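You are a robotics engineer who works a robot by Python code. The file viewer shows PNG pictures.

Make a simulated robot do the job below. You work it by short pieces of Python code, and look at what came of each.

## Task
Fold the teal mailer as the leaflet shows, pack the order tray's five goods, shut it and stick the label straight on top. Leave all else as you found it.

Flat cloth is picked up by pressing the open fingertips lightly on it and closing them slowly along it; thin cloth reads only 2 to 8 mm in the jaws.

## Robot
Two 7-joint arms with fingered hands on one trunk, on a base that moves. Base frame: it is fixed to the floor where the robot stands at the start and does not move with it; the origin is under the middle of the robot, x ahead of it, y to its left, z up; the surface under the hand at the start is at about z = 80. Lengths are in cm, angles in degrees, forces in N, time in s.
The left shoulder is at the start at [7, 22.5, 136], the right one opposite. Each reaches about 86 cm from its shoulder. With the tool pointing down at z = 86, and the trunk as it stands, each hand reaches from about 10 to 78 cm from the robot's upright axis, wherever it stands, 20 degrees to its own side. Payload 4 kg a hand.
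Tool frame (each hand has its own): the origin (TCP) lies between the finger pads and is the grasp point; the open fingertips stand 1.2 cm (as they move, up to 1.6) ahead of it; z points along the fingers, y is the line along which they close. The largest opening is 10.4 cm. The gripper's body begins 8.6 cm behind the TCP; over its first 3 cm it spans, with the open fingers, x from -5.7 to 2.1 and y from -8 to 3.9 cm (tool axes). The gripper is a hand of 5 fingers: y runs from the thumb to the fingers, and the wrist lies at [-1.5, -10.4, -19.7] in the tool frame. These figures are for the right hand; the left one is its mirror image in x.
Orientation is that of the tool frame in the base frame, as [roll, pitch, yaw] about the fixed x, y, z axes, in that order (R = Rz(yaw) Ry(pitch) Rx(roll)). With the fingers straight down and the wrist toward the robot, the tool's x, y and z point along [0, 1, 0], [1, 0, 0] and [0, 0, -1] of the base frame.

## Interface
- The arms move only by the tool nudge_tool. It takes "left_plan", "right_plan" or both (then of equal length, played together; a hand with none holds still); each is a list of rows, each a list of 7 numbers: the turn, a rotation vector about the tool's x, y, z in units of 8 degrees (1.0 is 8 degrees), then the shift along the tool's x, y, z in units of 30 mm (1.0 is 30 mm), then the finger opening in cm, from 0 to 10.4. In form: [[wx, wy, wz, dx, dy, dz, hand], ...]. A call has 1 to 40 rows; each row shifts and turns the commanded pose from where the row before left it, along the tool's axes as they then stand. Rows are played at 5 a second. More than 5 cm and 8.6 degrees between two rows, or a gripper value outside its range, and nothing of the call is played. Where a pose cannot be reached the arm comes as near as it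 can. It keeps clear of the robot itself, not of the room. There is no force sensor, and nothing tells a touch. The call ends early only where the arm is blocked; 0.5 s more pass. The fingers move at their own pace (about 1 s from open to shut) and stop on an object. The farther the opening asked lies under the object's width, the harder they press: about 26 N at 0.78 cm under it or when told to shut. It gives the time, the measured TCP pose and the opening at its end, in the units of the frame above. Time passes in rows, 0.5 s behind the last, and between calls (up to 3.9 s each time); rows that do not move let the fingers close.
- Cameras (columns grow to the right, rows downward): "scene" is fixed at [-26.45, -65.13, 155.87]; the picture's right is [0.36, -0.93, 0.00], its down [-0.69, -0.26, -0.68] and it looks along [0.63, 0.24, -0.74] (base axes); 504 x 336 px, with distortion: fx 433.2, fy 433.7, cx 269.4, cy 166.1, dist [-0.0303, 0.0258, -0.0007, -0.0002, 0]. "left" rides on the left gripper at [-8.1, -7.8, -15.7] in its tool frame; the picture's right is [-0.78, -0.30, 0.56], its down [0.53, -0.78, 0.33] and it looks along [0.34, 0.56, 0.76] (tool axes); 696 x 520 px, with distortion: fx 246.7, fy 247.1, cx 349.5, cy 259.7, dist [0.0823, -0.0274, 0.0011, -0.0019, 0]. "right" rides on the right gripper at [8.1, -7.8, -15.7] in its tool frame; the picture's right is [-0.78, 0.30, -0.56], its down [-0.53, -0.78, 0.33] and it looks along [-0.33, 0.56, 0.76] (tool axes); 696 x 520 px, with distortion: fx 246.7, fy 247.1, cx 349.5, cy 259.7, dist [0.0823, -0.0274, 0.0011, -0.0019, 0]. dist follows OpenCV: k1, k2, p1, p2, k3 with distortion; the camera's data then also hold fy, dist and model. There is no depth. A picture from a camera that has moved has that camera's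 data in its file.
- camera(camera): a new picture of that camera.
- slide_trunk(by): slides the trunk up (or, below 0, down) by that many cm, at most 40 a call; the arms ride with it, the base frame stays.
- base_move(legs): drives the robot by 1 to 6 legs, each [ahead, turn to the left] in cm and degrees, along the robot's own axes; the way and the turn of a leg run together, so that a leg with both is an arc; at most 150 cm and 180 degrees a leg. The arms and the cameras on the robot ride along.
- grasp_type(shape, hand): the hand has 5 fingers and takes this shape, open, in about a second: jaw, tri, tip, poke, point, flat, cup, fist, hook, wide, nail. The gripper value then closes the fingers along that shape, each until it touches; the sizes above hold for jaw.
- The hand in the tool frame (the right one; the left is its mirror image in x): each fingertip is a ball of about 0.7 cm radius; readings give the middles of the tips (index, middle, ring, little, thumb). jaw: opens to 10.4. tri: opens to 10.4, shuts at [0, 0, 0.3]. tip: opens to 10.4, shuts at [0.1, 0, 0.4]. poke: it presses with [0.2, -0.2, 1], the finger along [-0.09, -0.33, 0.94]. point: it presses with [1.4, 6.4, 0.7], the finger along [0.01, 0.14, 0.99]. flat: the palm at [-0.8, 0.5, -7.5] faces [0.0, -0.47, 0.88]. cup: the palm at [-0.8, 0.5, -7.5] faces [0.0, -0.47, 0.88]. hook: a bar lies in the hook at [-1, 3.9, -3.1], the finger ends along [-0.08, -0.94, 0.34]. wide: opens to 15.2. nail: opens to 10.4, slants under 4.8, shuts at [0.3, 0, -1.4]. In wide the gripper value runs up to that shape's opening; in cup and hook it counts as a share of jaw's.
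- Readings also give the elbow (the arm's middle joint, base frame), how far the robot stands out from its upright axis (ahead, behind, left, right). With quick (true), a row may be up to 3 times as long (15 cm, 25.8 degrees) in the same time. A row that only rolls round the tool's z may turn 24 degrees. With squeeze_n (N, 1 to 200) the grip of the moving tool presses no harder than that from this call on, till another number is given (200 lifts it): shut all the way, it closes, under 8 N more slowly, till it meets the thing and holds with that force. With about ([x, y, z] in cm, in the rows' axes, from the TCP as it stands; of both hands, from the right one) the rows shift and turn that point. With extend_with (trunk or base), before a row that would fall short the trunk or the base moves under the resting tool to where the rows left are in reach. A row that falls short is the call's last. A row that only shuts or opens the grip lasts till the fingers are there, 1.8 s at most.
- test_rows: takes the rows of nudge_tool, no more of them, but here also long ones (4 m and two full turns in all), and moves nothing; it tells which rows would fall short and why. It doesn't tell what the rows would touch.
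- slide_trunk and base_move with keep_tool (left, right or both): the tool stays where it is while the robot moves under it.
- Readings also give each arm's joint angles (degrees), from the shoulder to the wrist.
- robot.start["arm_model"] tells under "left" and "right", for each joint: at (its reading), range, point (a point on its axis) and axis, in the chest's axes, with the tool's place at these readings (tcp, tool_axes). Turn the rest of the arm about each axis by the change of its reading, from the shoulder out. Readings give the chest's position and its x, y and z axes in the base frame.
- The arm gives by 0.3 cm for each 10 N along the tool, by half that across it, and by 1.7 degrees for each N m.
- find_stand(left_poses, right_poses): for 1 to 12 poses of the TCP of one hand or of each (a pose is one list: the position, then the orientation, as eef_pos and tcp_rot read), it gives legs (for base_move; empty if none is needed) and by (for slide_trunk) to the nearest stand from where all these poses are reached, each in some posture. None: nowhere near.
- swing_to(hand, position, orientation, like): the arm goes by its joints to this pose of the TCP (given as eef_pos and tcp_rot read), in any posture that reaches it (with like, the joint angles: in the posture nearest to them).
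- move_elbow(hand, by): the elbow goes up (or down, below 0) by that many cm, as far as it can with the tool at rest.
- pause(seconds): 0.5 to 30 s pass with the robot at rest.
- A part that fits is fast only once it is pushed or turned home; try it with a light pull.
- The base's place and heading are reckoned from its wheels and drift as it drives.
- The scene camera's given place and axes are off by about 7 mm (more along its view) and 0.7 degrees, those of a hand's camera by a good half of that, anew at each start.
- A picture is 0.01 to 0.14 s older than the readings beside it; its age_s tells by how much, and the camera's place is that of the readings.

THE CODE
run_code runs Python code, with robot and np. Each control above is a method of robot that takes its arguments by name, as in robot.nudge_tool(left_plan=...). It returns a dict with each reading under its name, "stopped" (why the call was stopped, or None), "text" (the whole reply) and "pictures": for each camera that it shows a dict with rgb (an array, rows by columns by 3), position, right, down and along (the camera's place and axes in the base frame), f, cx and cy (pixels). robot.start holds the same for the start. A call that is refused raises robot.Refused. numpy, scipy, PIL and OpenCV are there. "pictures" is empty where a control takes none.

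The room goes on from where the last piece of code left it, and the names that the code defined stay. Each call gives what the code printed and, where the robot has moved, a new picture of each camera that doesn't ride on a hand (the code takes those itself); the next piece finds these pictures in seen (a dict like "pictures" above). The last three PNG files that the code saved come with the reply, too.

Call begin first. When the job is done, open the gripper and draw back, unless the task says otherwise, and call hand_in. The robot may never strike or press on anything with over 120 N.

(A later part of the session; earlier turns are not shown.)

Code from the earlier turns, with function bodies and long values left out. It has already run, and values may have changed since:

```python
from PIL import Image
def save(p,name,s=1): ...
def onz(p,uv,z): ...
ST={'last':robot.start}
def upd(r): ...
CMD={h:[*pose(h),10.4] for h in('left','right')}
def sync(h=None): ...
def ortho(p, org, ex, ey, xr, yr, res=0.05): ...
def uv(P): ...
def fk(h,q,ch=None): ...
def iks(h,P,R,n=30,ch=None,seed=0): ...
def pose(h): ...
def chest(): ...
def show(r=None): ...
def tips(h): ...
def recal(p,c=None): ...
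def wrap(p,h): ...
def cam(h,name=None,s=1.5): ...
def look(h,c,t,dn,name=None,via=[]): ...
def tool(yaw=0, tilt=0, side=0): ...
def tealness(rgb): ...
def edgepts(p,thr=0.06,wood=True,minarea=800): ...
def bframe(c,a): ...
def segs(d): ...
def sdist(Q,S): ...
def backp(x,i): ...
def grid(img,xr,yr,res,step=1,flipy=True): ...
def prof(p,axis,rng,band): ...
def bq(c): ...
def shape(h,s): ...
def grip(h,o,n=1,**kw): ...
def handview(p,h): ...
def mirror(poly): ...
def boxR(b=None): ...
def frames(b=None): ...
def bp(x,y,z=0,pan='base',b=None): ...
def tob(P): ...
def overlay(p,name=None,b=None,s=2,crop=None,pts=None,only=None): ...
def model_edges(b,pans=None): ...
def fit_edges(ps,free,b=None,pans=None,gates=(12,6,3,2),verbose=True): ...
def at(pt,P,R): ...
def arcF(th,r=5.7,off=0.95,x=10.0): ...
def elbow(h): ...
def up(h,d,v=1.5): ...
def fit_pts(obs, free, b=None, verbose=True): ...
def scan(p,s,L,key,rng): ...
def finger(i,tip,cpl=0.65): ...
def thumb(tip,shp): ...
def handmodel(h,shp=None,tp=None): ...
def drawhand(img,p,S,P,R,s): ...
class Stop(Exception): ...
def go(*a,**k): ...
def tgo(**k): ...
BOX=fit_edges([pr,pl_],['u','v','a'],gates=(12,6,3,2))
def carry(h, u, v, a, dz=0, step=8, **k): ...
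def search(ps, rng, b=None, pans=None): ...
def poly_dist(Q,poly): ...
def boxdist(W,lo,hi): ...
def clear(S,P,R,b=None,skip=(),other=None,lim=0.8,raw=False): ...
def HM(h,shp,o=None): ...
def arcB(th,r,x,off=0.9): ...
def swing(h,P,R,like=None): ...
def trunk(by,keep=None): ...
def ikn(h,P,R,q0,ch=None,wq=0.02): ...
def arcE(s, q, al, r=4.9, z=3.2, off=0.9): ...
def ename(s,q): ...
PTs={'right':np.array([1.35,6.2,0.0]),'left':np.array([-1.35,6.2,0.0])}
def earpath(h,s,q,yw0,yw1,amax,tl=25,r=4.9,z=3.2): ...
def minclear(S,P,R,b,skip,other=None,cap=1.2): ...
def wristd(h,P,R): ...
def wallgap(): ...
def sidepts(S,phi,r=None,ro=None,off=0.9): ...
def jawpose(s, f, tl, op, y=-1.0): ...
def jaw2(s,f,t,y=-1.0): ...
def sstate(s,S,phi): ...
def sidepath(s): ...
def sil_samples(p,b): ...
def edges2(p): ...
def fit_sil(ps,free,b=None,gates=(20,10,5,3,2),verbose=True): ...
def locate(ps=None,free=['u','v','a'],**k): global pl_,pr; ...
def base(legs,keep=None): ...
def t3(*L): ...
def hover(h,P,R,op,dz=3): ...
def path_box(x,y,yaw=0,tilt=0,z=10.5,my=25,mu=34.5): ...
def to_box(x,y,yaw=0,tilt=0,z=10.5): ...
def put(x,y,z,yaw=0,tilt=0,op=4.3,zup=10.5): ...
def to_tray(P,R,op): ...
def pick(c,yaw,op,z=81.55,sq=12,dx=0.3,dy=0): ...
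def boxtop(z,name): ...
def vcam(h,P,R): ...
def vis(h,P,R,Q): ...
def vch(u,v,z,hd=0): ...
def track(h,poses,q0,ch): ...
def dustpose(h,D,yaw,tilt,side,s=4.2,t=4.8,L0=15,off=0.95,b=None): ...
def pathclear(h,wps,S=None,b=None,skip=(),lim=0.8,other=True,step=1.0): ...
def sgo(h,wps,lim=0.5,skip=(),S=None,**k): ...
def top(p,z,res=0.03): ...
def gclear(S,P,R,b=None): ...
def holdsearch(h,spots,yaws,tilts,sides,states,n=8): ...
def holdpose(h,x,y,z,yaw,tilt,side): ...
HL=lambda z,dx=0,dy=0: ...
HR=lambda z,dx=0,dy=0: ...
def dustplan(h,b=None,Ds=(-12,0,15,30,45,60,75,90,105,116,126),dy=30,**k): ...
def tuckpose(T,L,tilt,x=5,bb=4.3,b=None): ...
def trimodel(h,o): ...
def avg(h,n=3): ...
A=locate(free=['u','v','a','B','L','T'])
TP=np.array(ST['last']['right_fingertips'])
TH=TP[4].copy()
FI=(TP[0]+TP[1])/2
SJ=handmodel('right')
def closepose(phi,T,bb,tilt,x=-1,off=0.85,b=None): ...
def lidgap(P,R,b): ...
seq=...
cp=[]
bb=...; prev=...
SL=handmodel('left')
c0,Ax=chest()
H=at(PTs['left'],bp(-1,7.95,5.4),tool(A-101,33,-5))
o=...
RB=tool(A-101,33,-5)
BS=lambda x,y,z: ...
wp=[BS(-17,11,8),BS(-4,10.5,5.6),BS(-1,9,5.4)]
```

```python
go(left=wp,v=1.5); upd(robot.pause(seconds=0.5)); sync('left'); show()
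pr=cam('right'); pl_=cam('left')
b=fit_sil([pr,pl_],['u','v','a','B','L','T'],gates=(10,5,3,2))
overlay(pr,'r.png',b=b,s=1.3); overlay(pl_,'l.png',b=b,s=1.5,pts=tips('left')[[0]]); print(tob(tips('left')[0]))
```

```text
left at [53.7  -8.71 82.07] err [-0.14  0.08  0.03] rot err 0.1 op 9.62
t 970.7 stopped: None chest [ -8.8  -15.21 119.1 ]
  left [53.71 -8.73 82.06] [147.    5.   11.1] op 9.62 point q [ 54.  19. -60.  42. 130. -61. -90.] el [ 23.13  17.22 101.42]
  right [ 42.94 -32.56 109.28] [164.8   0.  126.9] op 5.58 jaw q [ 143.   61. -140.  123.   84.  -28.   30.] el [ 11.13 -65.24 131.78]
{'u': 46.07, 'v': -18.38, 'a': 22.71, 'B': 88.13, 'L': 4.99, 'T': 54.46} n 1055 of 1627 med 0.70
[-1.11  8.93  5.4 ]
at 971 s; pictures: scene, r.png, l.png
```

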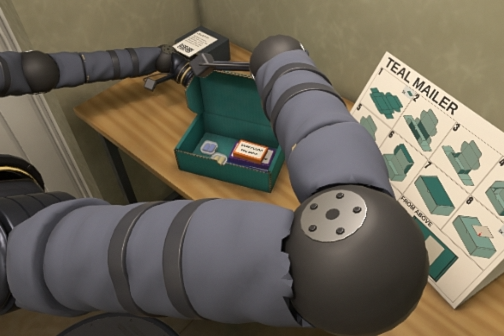

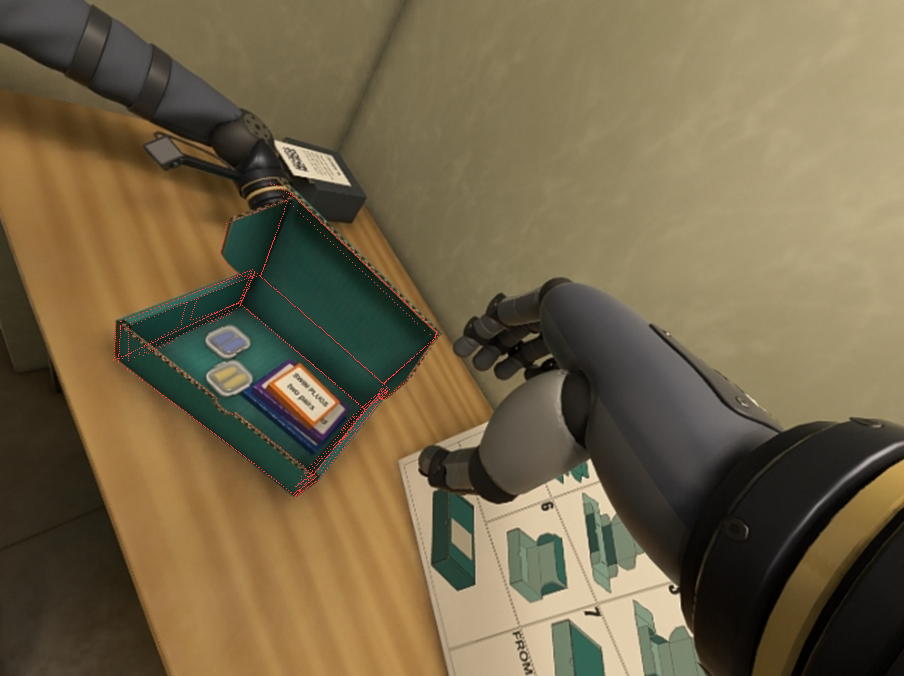

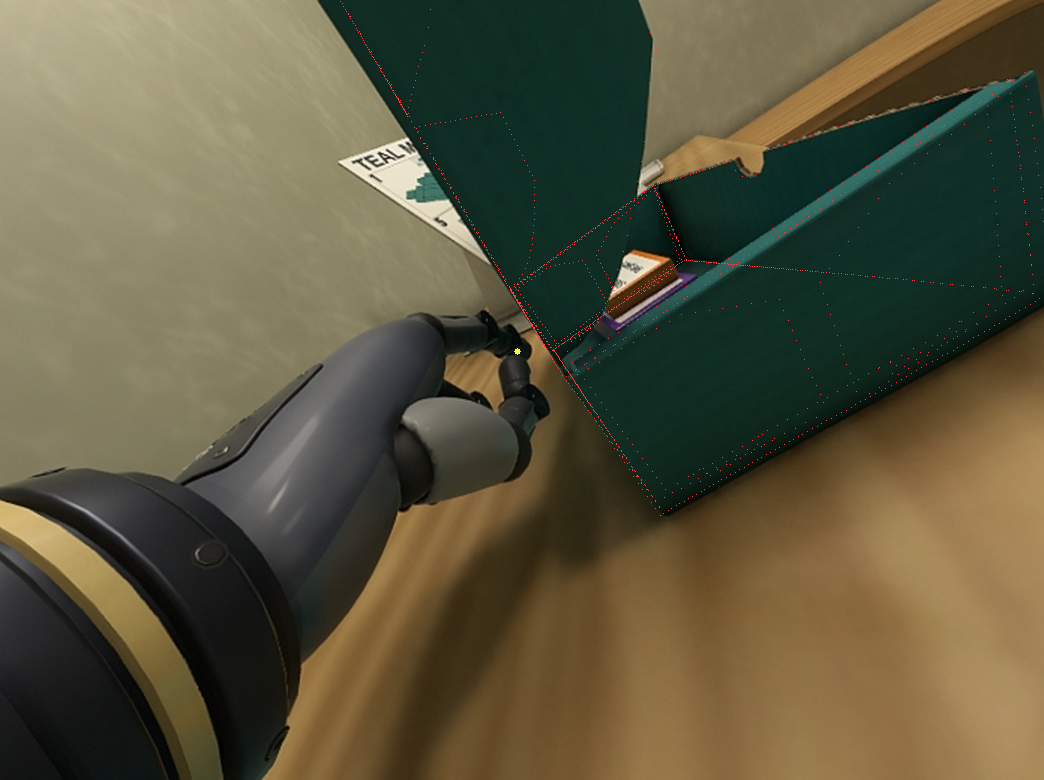

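```python
BOX.update(b); A=BOX['a']; BOX.update(L=4,T=55.5)
go(left=BS(-1,7.9,5.4),v=0.4)
seq=[(88,56,-8),(78,61,-6),(66,65,-3),(55,69,0),(45,72,4),(39,80,8),(36,90,13),(34,99,18),(33,105,21),(28,105,20),(23,104,18)]
def mkcp(seq,bb=4.9):
    cp=[];prev=None
    for phi,T,tilt in seq:
        rel=90-phi+T-tilt
        if prev is not None: bb-=0.78*np.radians(rel-prev)
        prev=rel; cp.append(closepose(phi,T,bb,tilt))
    return cp
cp=mkcp(seq); P0,R0_,_=cp[0]
wp=[(P0+boxR()@[3,-3,6],R0_),(P0+boxR()@[0,1,2],R0_)]
print(pathclear('right',wp,lim=1.5))
if go(right=wp+[p[:2] for p in cp],test=True):
    go(right=wp,v=1.5); upd(robot.pause(seconds=0.5)); sync('right')
    go(right=[p[:2] for p in cp[:3]],v=0.5,w=3)
    pr=cam('right'); pl_=cam('left'); b=cp[2][2]
    overlay(pr,'r.png',b=b,s=1.3,only=['Dl','Dr','L','Ml','Mr','T','F']); overlay(pl_,'l.png',b=b,s=1.3,only=['Dl','Dr','L','Ml','Mr','T','F'])
show()
```

```text
left at [53.14 -9.15 81.92] err [ 0.12 -0.04 -0.12] rot err 0.1 op 9.62
{}
TEST every row is in reach
right at [ 52.43 -14.49 105.35] err [-0.19  0.06 -0.09] rot err 0.3 op 5.58
right at [ 46.34 -17.15 100.25] err [0.01 0.04 0.04] rot err 0.4 op 5.97
t 980.1 stopped: None chest [ -9.   -15.11 119.17]
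  left [53.14 -9.14 81.94] [146.9   5.   10.9] op 9.62 point q [ 53.  20. -60.  45. 130. -60. -89.] el [ 22.74  18.2  101.11]
  right [ 46.34 -17.15 100.25] [-176.6   -0.1  112.8] op 5.97 jaw q [ 120.   23. -125.  104.   79.  -44.   67.] el [ 26.63 -47.57 133.53]
at 980 s; pictures: scene, r.png, l.png
```

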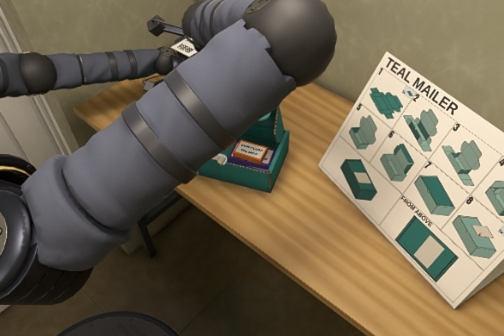

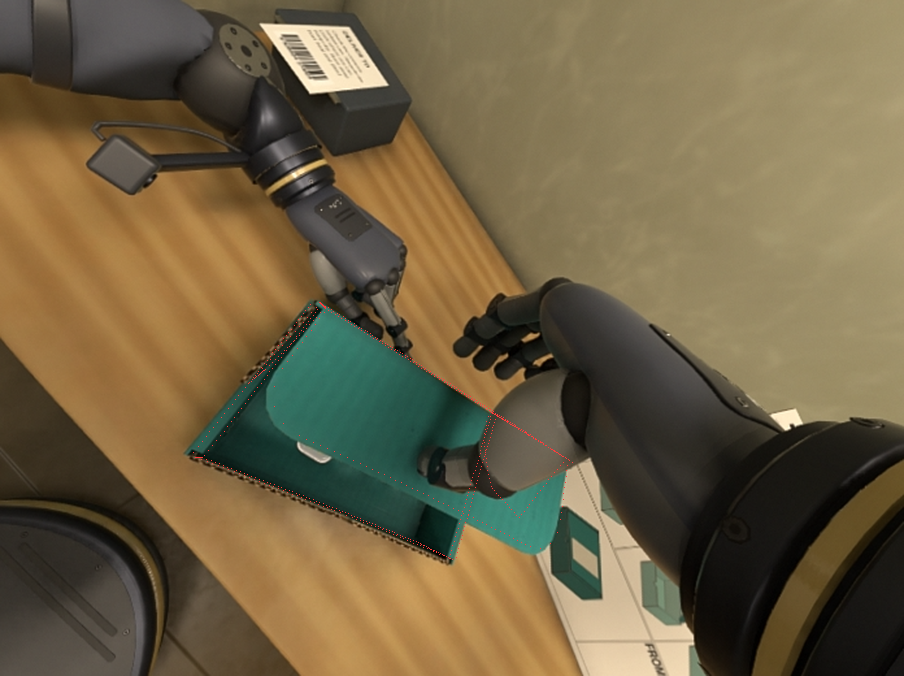

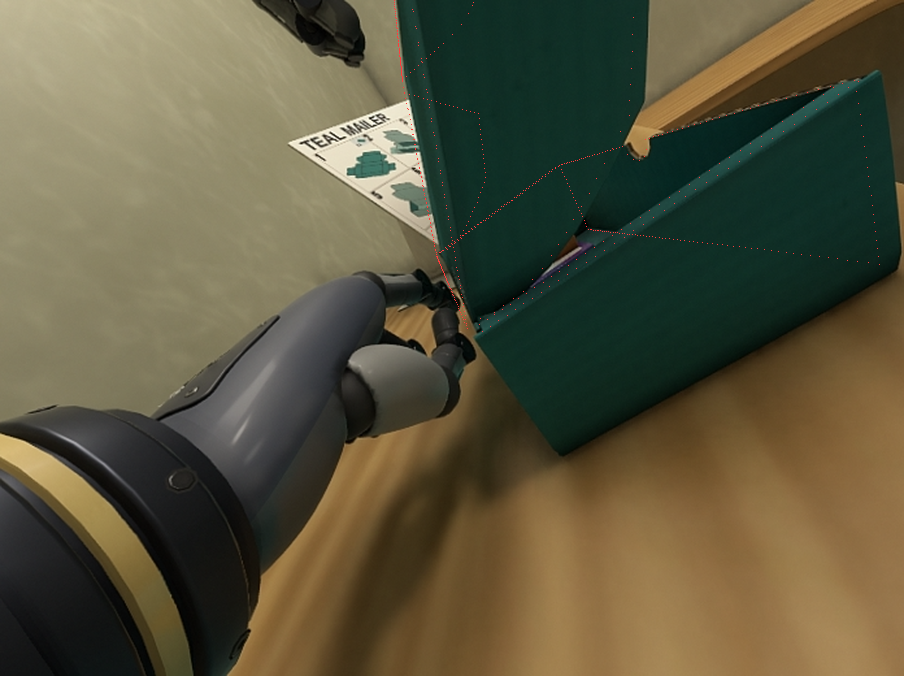

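```python
def look(b,fit=['L','T'],n=''):
    global pr,pl_
    pr=cam('right'); pl_=cam('left')
    if fit: b=fit_sil([pr,pl_],fit,b,gates=(12,6,3,2))
    save(pr,'r.png',1.4); overlay(pl_,'l.png',b=b,s=2.4,crop=(250,0,696,380),only=['Dl','L','Ml','T','F'])
    print('phi %.1f'%(180-b['B']-b['L']),'tip',tob(bp(0,33.3,0,'T',b))[1:].round(2),'thumb',tob(tips('right')[4]).round(2),'mid',tob(tips('right')[1]).round(2))
    return b
go(right=cp[3][:2],v=0.4,w=3)
b=look(cp[3][2],fit=['L','T','Dl'])
```

```text
right at [ 44.59 -17.86  98.13] err [0.27 0.17 0.17] rot err 0.2 op 5.95
{'L': 35.92, 'T': 70.16, 'Dl': 80.88} n 690 of 1324 med 0.43
phi 55.9 tip [-6.37 16.43] thumb [-1.08 -4.97 17.67] mid [-0.01  2.32 17.65]
at 982 s; pictures: scene, r.png, l.png
```

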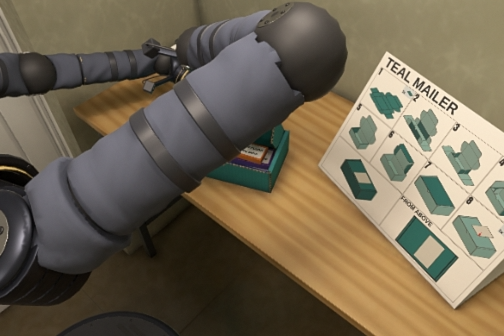

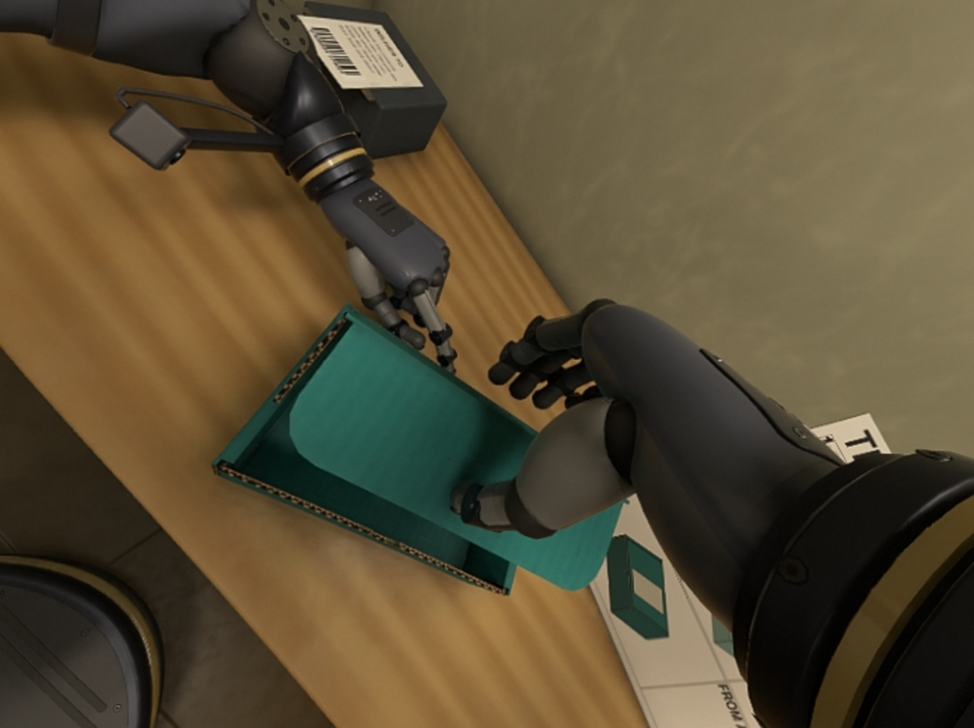

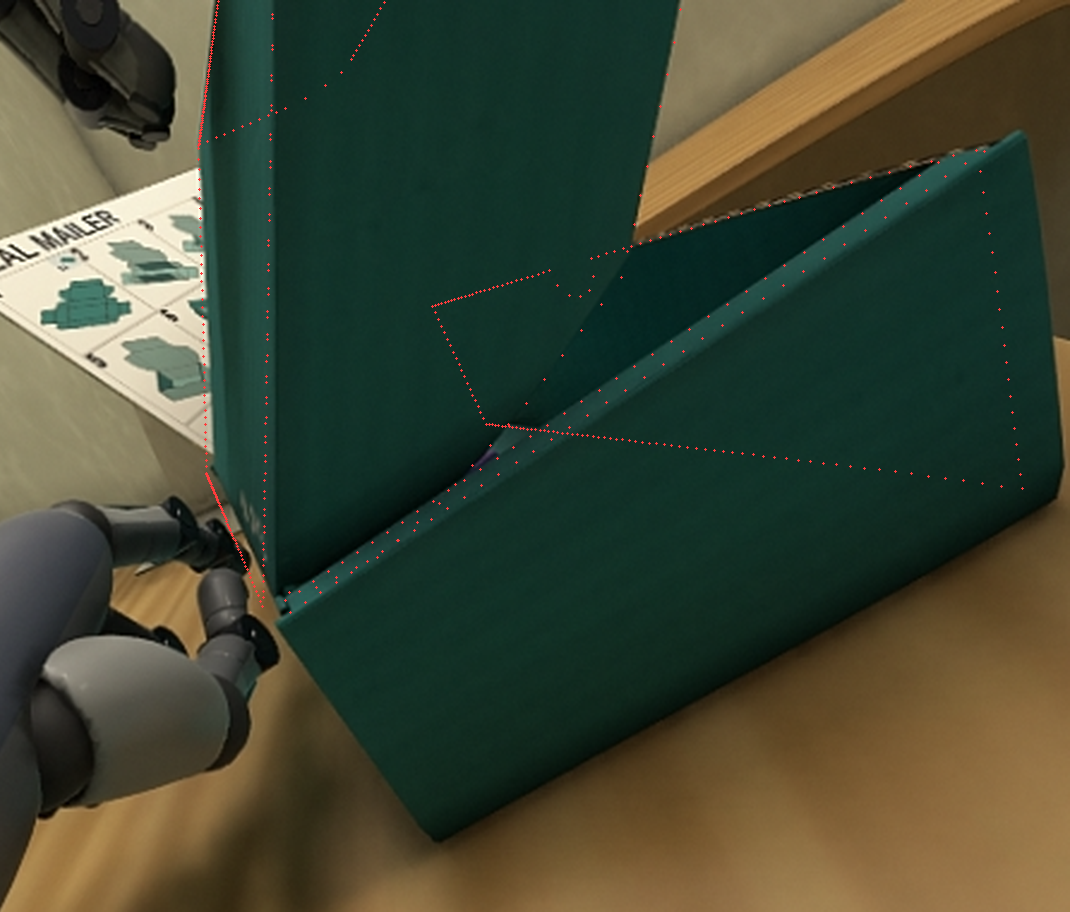

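```python
go(right=cp[4][:2],v=0.4,w=3)
BOX.update(Dl=87,Dr=87)
b=look(dict(cp[4][2],Dl=87,Dr=87))
ps=cam('scene'); Image.fromarray(ps['rgb'][90:210,160:310]).resize((900,720),Image.LANCZOS).save('s.png')
```

```text
right at [ 42.98 -18.61  95.94] err [0.09 0.01 0.18] rot err 0.4 op 5.79
{'L': 46.73, 'T': 72.36} n 864 of 1768 med 0.82
phi 45.1 tip [-7.84 13.52] thumb [-0.95 -6.63 15.3 ] mid [ 0.07  0.56 15.7 ]
at 984 s; pictures: scene, r.png, l.png, s.png
```

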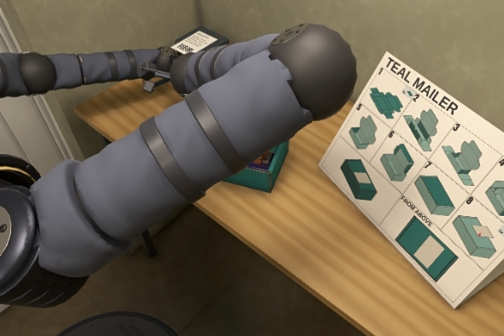

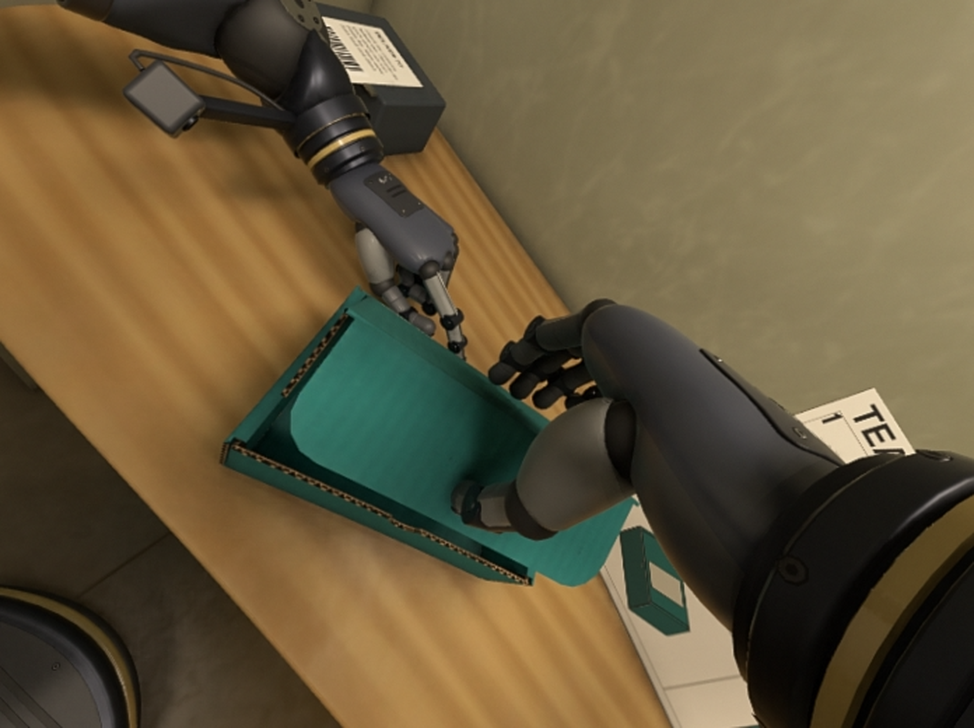

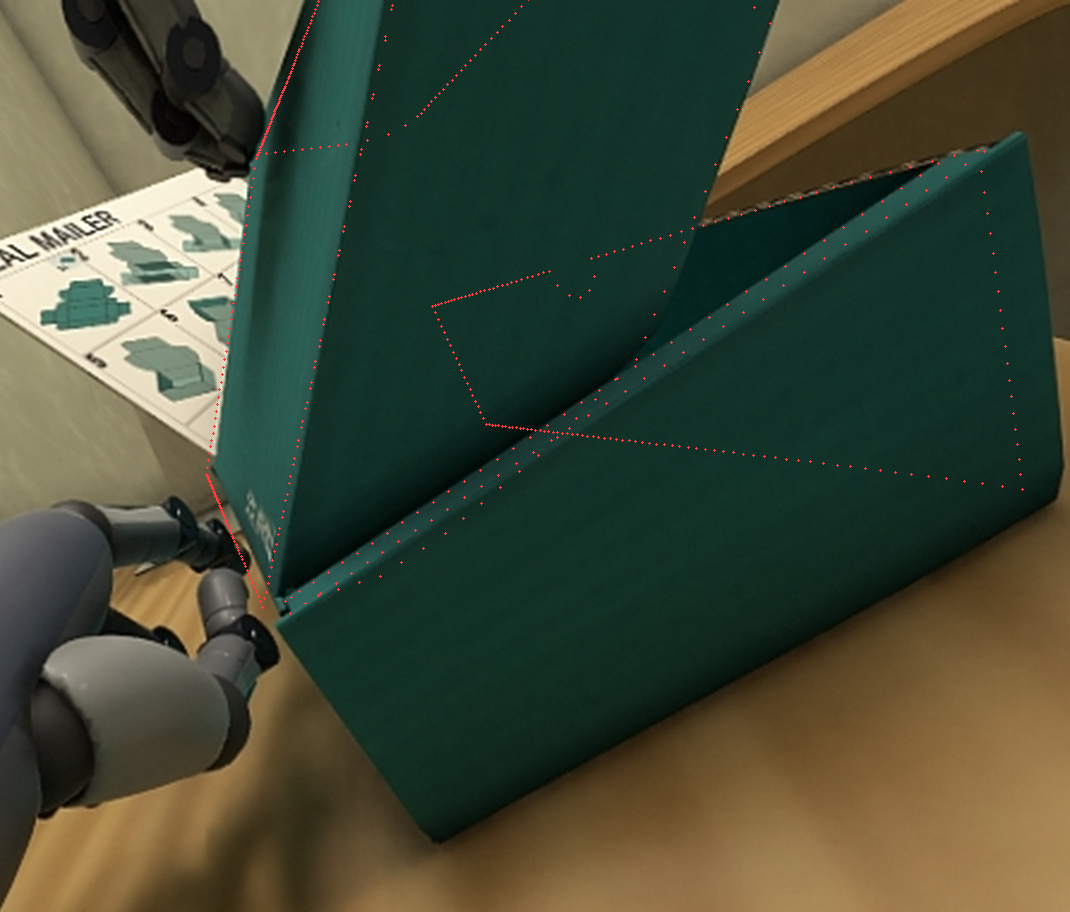

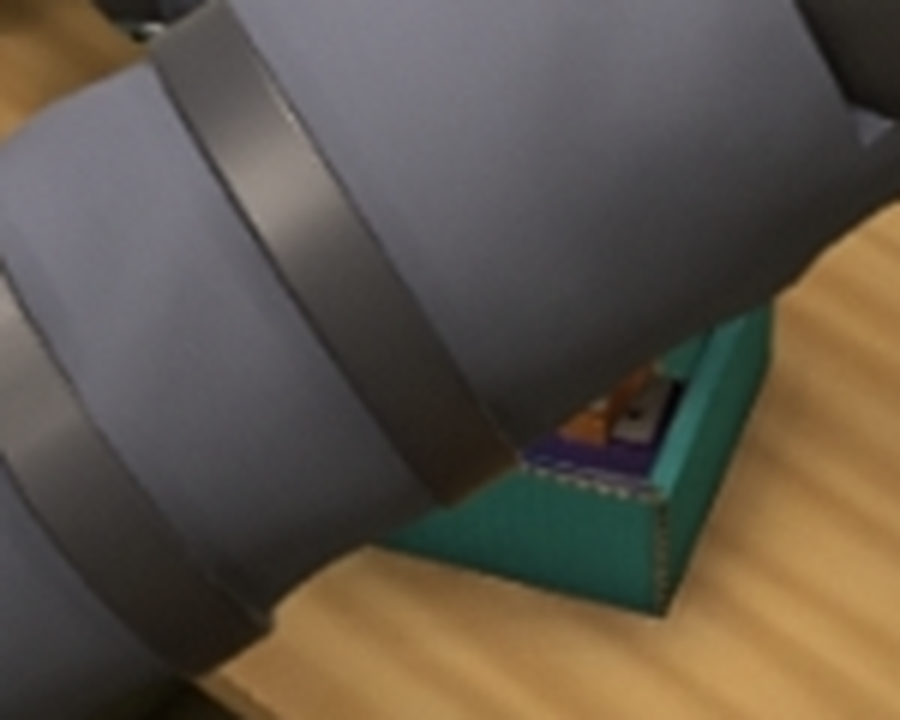

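```python
go(right=[p[:2] for p in cp[5:8]],v=0.35,w=2.5)
b=look(dict(cp[7][2],Dl=87,Dr=87))
```

```text
right at [ 42.73 -18.86  92.63] err [-0.05 -0.19  0.05] rot err 0.2 op 5.76
{'L': 57.8, 'T': 92.64} n 730 of 1632 med 1.17
phi 34.1 tip [-7.23  9.08] thumb [-0.81 -6.72 11.12] mid [ 0.2   0.17 13.23]
at 987 s; pictures: scene, r.png, l.png
```

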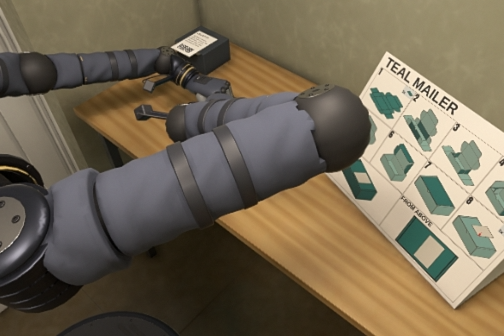

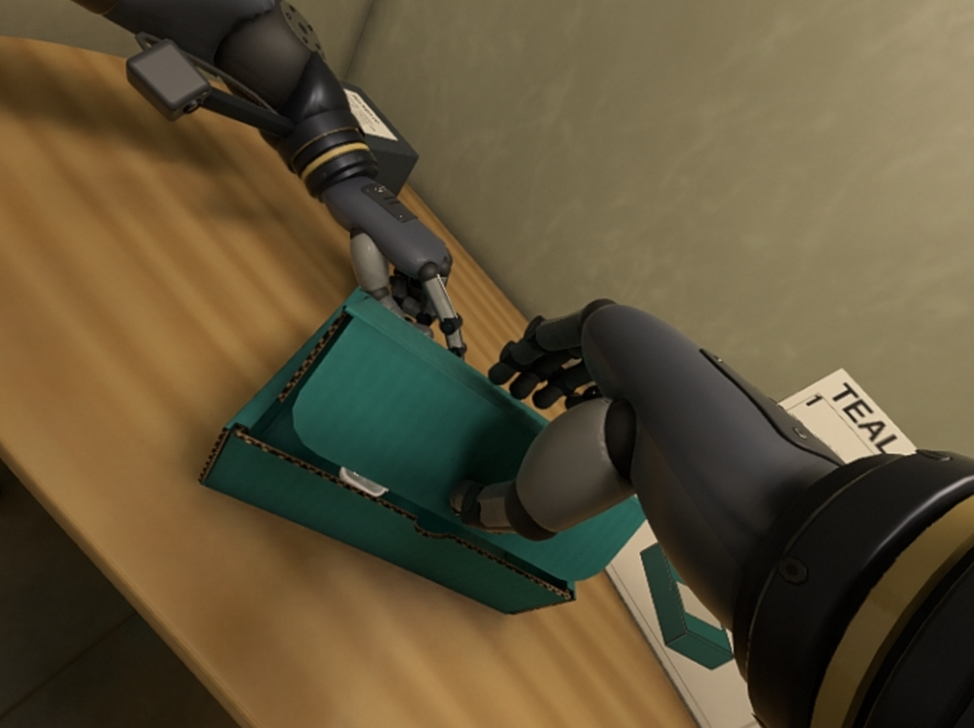

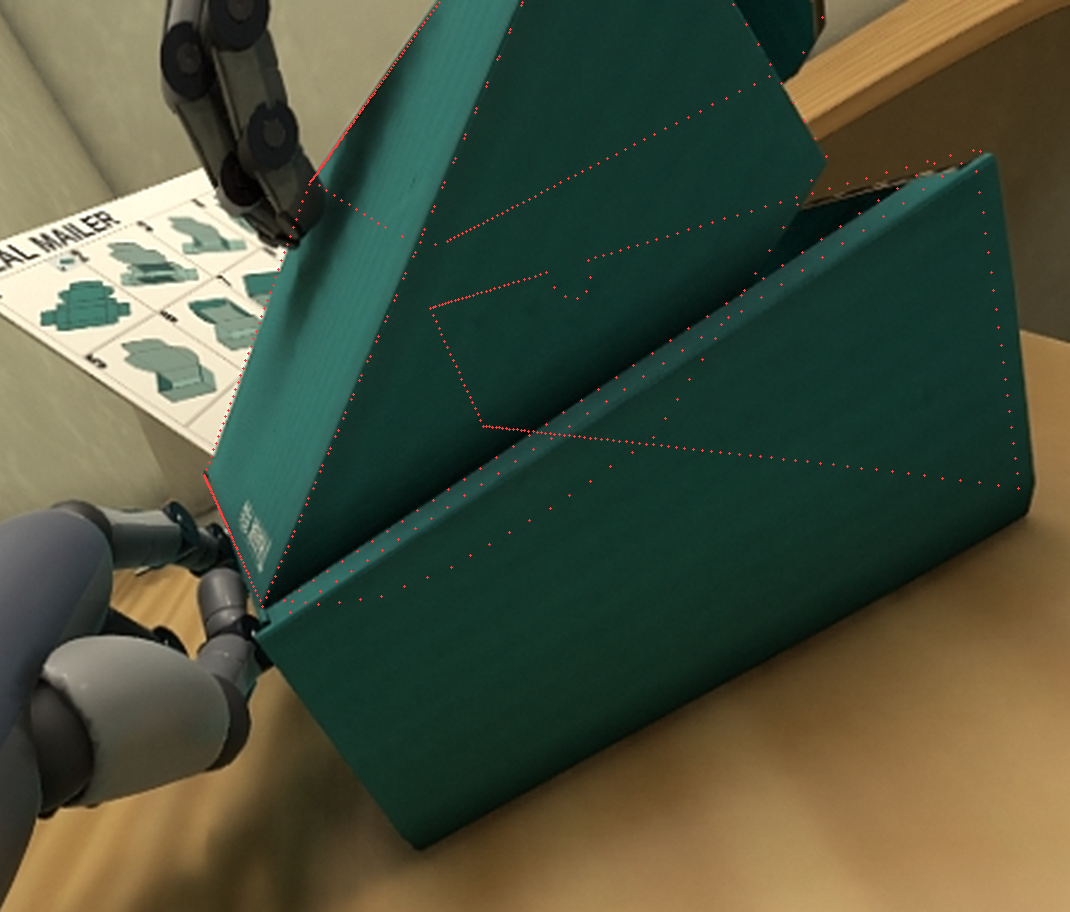

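```python
b=fit_sil([pr,pl_],['u','v','a','B','L','T'],b,gates=(8,5,3,2))
print('shift',tob(np.array([b['u'],b['v'],80.12])).round(2),'phi',180-b['B']-b['L'])
BOX.update(u=b['u'],v=b['v'],a=b['a'],B=b['B'])
Rt,tt=frames(b)['T']; q=(tips('right')[4]-tt)@Rt; print('thumb in tuck frame b %.2f off %.2f'%(q[1]-27.15,-q[2]), 'backstop',tob(tips('left')[0]).round(2), ST['last']['left_fingertips'][0])
overlay(pr,'r.png',b=b,s=2.6,crop=(120,180,480,460),only=['Dl','L','Ml','T','F','Sl']); overlay(pl_,'l.png',b=b,s=2.4,crop=(250,0,696,380),only=['Dl','L','Ml','T','F','Sl'])
```

```text
{'u': 46.31, 'v': -18.08, 'a': 21.96, 'B': 90.32, 'L': 55.64, 'T': 90.93} n 1031 of 1632 med 0.26
shift [-0.18  0.33  0.  ] phi 34.04350774747077
thumb in tuck frame b 4.21 off 0.57 backstop [-0.99  7.85  5.47] [-1.26, 6.21, -0.01]
at 987 s; pictures: r.png, l.png
```

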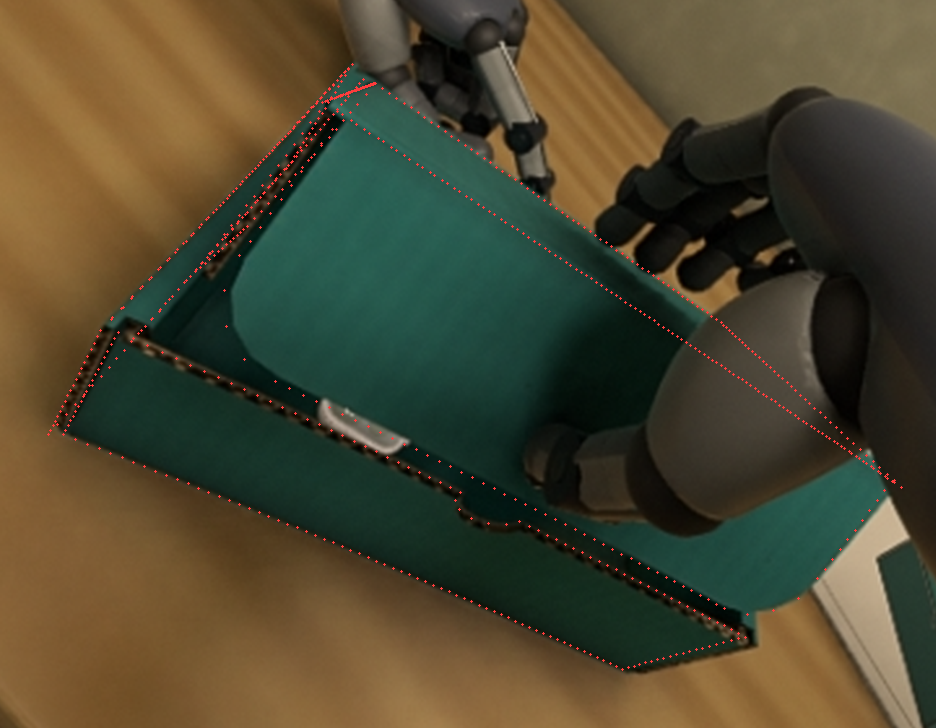

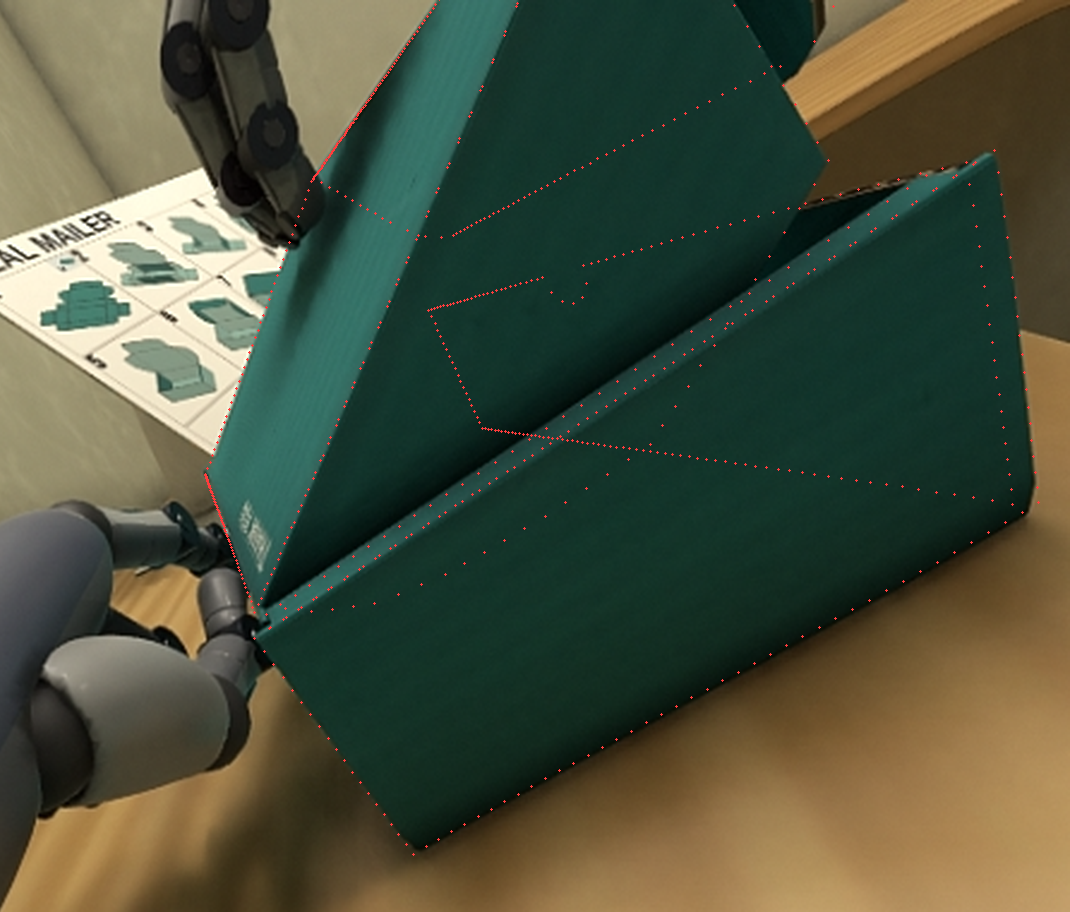

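```python
Rt,tt=frames(b)['T']; q=(CMD['right'][0]+CMD['right'][1]@TH-tt)@Rt; print('cmd thumb b %.2f off %.2f x %.2f'%(q[1]-27.15,-q[2],q[0]))
OFF=-q[2]; bb=q[1]-27.15
c2=[closepose(33,98,bb-0.07,20,off=OFF),closepose(31.5,105,bb-0.15,22,off=OFF)]
for P,R,b_ in c2: print('gap %.2f d %.1f'%lidgap(P,R,b_),tob(bp(0,33.3,0,'T',b_)).round(2))
go(right=[p[:2] for p in c2],v=0.25,w=2)
pr=cam('right'); pl_=cam('left')
b=fit_sil([pr,pl_],['u','v','a','B','L','T'],c2[-1][2],gates=(8,5,3,2))
print('shift',tob(np.array([b['u'],b['v'],80.12])).round(2),'phi',180-b['B']-b['L']); BOX.update(u=b['u'],v=b['v'],a=b['a'],B=b['B'])
print('tip',tob(bp(0,33.3,0,'T',b)).round(2))
overlay(pr,'r.png',b=b,s=2.6,crop=(120,180,480,460),only=['Dl','L','Ml','T','F','Sl']); overlay(pl_,'l.png',b=b,s=2.4,crop=(250,0,696,380),only=['Dl','L','Ml','T','F','Sl'])
```

```text
cmd thumb b 4.07 off 0.36 x -0.73
gap 0.72 d 4.6 [ 0.   -7.02  8.55]
gap 0.89 d 5.0 [ 0.   -6.35  7.93]
right at [ 43.21 -18.29  91.94] err [-0.08 -0.07  0.07] rot err 0.5 op 5.71
{'u': 46.34, 'v': -17.91, 'a': 21.93, 'B': 90.11, 'L': 57.52, 'T': 101.83} n 976 of 1645 med 0.40
shift [-0.15  0.1   0.  ] phi 32.367711573147844
tip [-0.   -6.63  8.24]
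at 988 s; pictures: scene, r.png, l.png
```

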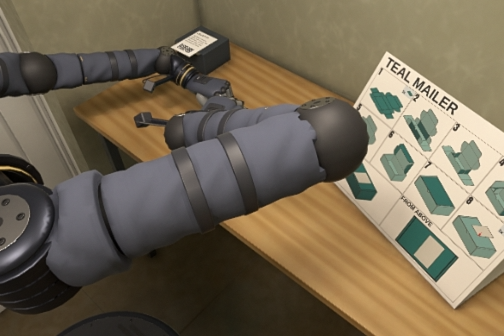

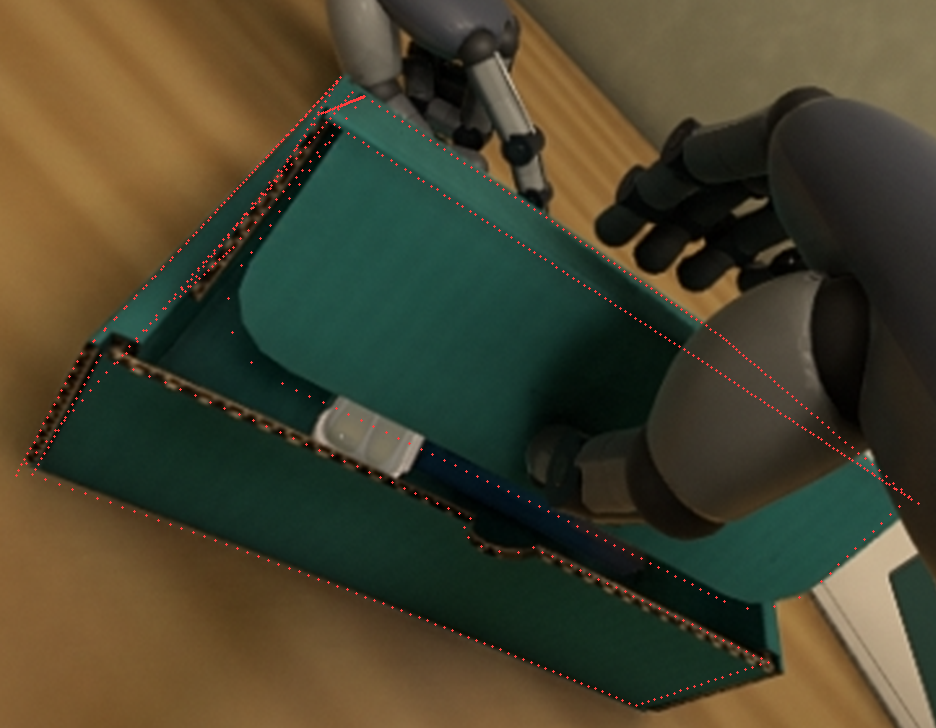

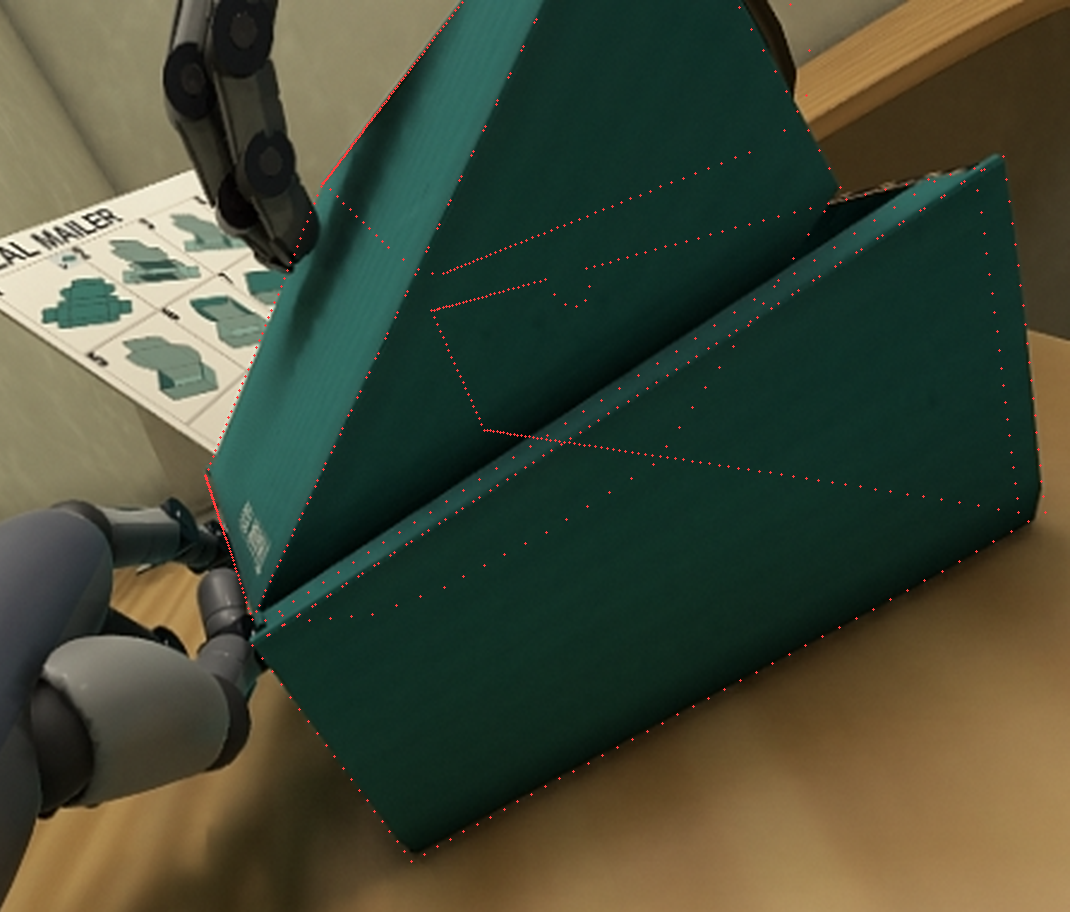

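```python
ref=closepose(31.5,105,bb-0.15,22,off=OFF); dP=CMD['right'][0]-ref[0]; print(dP)
c3=[closepose(27,105,bb-0.22,21,off=OFF),closepose(23,104.5,bb-0.3,20,off=OFF)]
for P,R,b_ in c3: print('gap %.2f d %.1f'%lidgap(P+dP,R,b_),tob(bp(0,33.3,0,'T',b_)).round(2),tob(P+dP+R@TH).round(2))
go(right=[(p[0]+dP,p[1]) for p in c3],v=0.25,w=2)
pr=cam('right'); pl_=cam('left')
b=fit_sil([pr,pl_],['u','v','a','B','L'],c3[-1][2],gates=(8,5,3,2))
print('shift',tob(np.array([b['u'],b['v'],80.12])).round(2),'phi',180-b['B']-b['L'])
Image.fromarray(pr['rgb'][180:460,120:480]).resize((1008,784),Image.LANCZOS).save('r.png'); overlay(pl_,'l.png',b=b,s=2.4,crop=(250,0,696,380),only=['L','Ml','Sl'])
```

```text
[-0.06 -0.18 -0.  ]
gap 0.46 d 5.4 [-0.   -6.38  6.89] [-0.85 -6.37  9.21]
gap 0.10 d 5.8 [-0.   -6.4   5.97] [-0.85 -6.52  8.38]
right at [ 43.09 -18.38  90.  ] err [ 0.09 -0.04  0.04] rot err 0.3 op 5.67
{'u': 46.38, 'v': -17.85, 'a': 22.04, 'B': 88.15, 'L': 66.51} n 873 of 1468 med 0.41
shift [-0.05  0.06  0.  ] phi 25.337631232838206
at 990 s; pictures: scene, r.png, l.png
```

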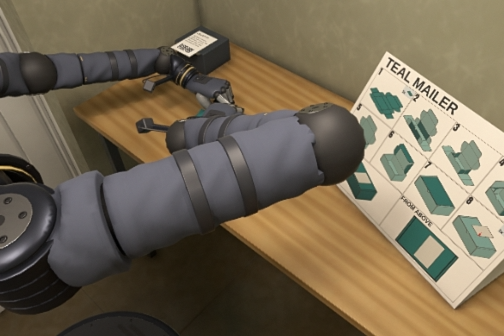

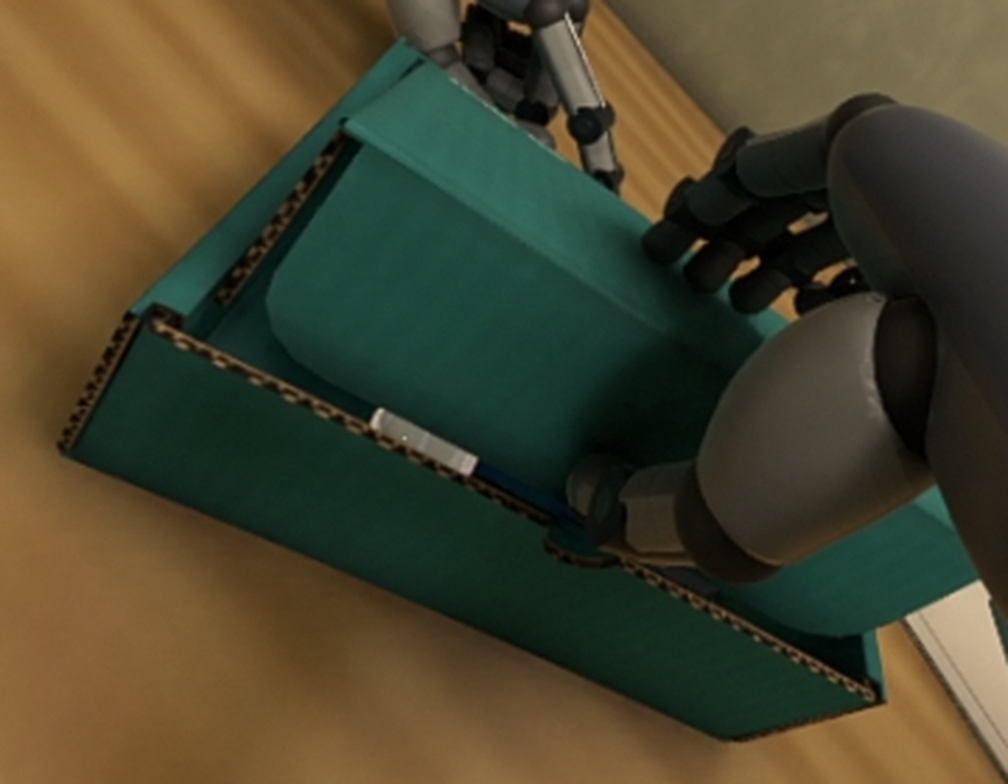

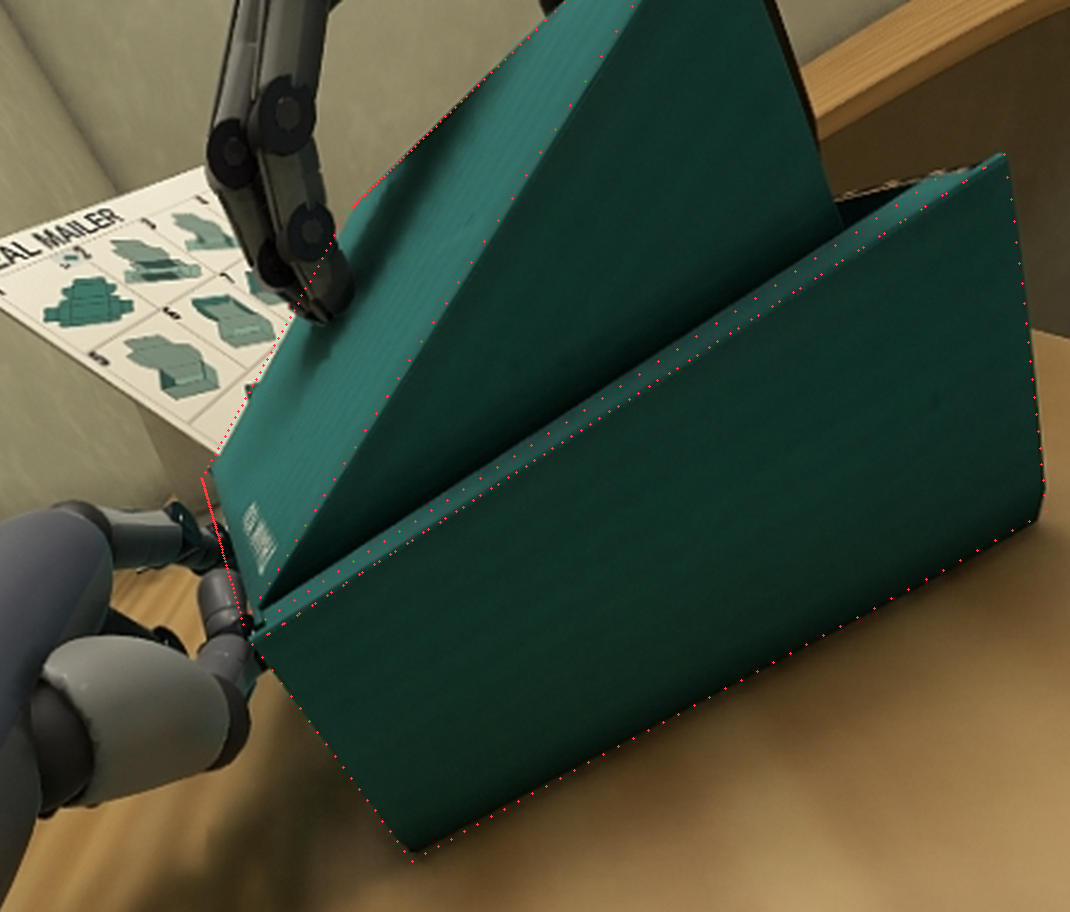

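```python
def px(u,v): return np.array([(u+0.5)/2.8-0.5+120,(v+0.5)/2.8-0.5+180])
c=tob(pr['position']); print('cam',c.round(1))
def yz(uv,z):
    return tob(onz(pr,uv,80.12+z).ravel())
for n,uv in [('wall',px(200,348)),('wall',px(500,492)),('wall',px(780,648)),('tip',px(378,408)),('tip',px(474,457)),('tip',px(760,610)),('crease',px(500,220))]:
    print(n,[yz(uv,z).round(2) for z in ((6.76,) if n=='wall' else (6.0,6.4,6.8) if n=='tip' else (12.0,12.4))])
for T in (104,107,110):
  for phi in (23,24.5,26):
    print(T,phi,tob(bp(0,33.3,0,'T',dict(b,B=90,T=T,L=90-phi)))[1:].round(2),tob(bp(0,27.15,0,'T',dict(b,B=90,T=T,L=90-phi)))[1:].round(2))
print([tob(t).round(2) for t in tips('right')])
```

```text
cam [ -9.2 -15.7  21.7]
wall [array([-9.9 , -6.57,  6.76])]
wall [array([-2.55, -6.59,  6.76])]
wall [array([ 7.11, -6.93,  6.76])]
tip [array([-5.95, -5.55,  6.  ]), array([-6.03, -5.81,  6.4 ]), array([-6.12, -6.07,  6.8 ])]
tip [array([-3.19, -5.59,  6.  ]), array([-3.34, -5.84,  6.4 ]), array([-3.49, -6.1 ,  6.8 ])]
tip [array([ 7.16, -5.72,  6.  ]), array([ 6.74, -5.97,  6.4 ]), array([ 6.33, -6.22,  6.8 ])]
crease [array([-6.59, -4.22, 12.  ]), array([-6.7 , -4.69, 12.4 ])]
104 23 [-6.39  5.98] [-5.43 12.06]
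104 24.5 [-6.4   6.33] [-5.28 12.38]
104 26 [-6.41  6.68] [-5.13 12.7 ]
107 23 [-6.07  5.94] [-5.43 12.06]
107 24.5 [-6.09  6.28] [-5.28 12.38]
107 26 [-6.1   6.62] [-5.13 12.7 ]
110 23 [-5.75  5.91] [-5.43 12.06]
110 24.5 [-5.77  6.25] [-5.28 12.38]
110 26 [-5.78  6.58] [-5.13 12.7 ]
[array([-1.43,  0.38, 10.74]), array([ 0.29,  0.31, 10.77]), array([ 1.91,  0.16, 11.12]), array([ 3.36, -0.06, 12.3 ]), array([-0.78, -6.47,  8.38])]
at 990 s; pictures: none, as the robot has not moved
```

```python
BOX.update(u=b['u'],v=b['v'],a=b['a'],B=89.5)
def lidpose(phi,t=7.6,off=0.75,zt=8.35,x=-0.8):
    b=dict(BOX,T=100); b['L']=180-b['B']-phi; C=bp(x,13.7+t,-off,'L',b)
    tilt=np.degrees(np.arcsin((tob(C)[2]-zt)/np.linalg.norm(FI-TH)))-np.degrees(np.arctan2(TH[2]-FI[2],FI[1]-TH[1]))*1
    return at(FI,C,tool(b['a'],tilt))+(b,)
c4=[lidpose(p) for p in (24,21,18,14,10)]
print(tob(CMD['right'][0]+CMD['right'][1]@FI).round(2),tob(CMD['right'][0]+CMD['right'][1]@TH).round(2))
for P,R,b_ in c4: print(tob(P+R@FI).round(2),tob(P+R@TH).round(2))
go(right=[p[:2] for p in c4[1:]],v=0.25,w=1.5)
pr=cam('right'); pl_=cam('left')
b=fit_sil([pr,pl_],['u','v','a','B','L'],dict(c4[-1][2],T=97),gates=(8,5,3,2))
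print('shift',tob(np.array([b['u'],b['v'],80.12])).round(2),'phi',180-b['B']-b['L'])
Image.fromarray(pr['rgb'][180:460,120:480]).resize((1008,784),Image.LANCZOS).save('r.png'); overlay(pl_,'l.png',b=b,s=2.4,crop=(250,0,696,380),only=['L','Ml','Sl'])
```

```text
[-0.8   0.12 10.68] [-0.82 -6.58  8.38]
[-0.8   0.32 10.58] [-0.8  -6.41  8.35]
[-0.8   0.13 10.22] [-0.8  -6.7   8.35]
[-0.8  -0.04  9.86] [-0.8  -6.96  8.35]
[-0.8  -0.23  9.37] [-0.8  -7.25  8.35]
[-0.8  -0.39  8.86] [-0.8  -7.46  8.35]
right at [ 42.6  -18.49  89.19] err [0.17 0.09 0.14] rot err 0.4 op 5.58
{'u': 46.11, 'v': -18.03, 'a': 20.74, 'B': 90.58, 'L': 78.0} n 1131 of 1708 med 0.55
shift [ 0.06 -0.32  0.  ] phi 11.413792797544431
at 993 s; pictures: scene, r.png, l.png
```

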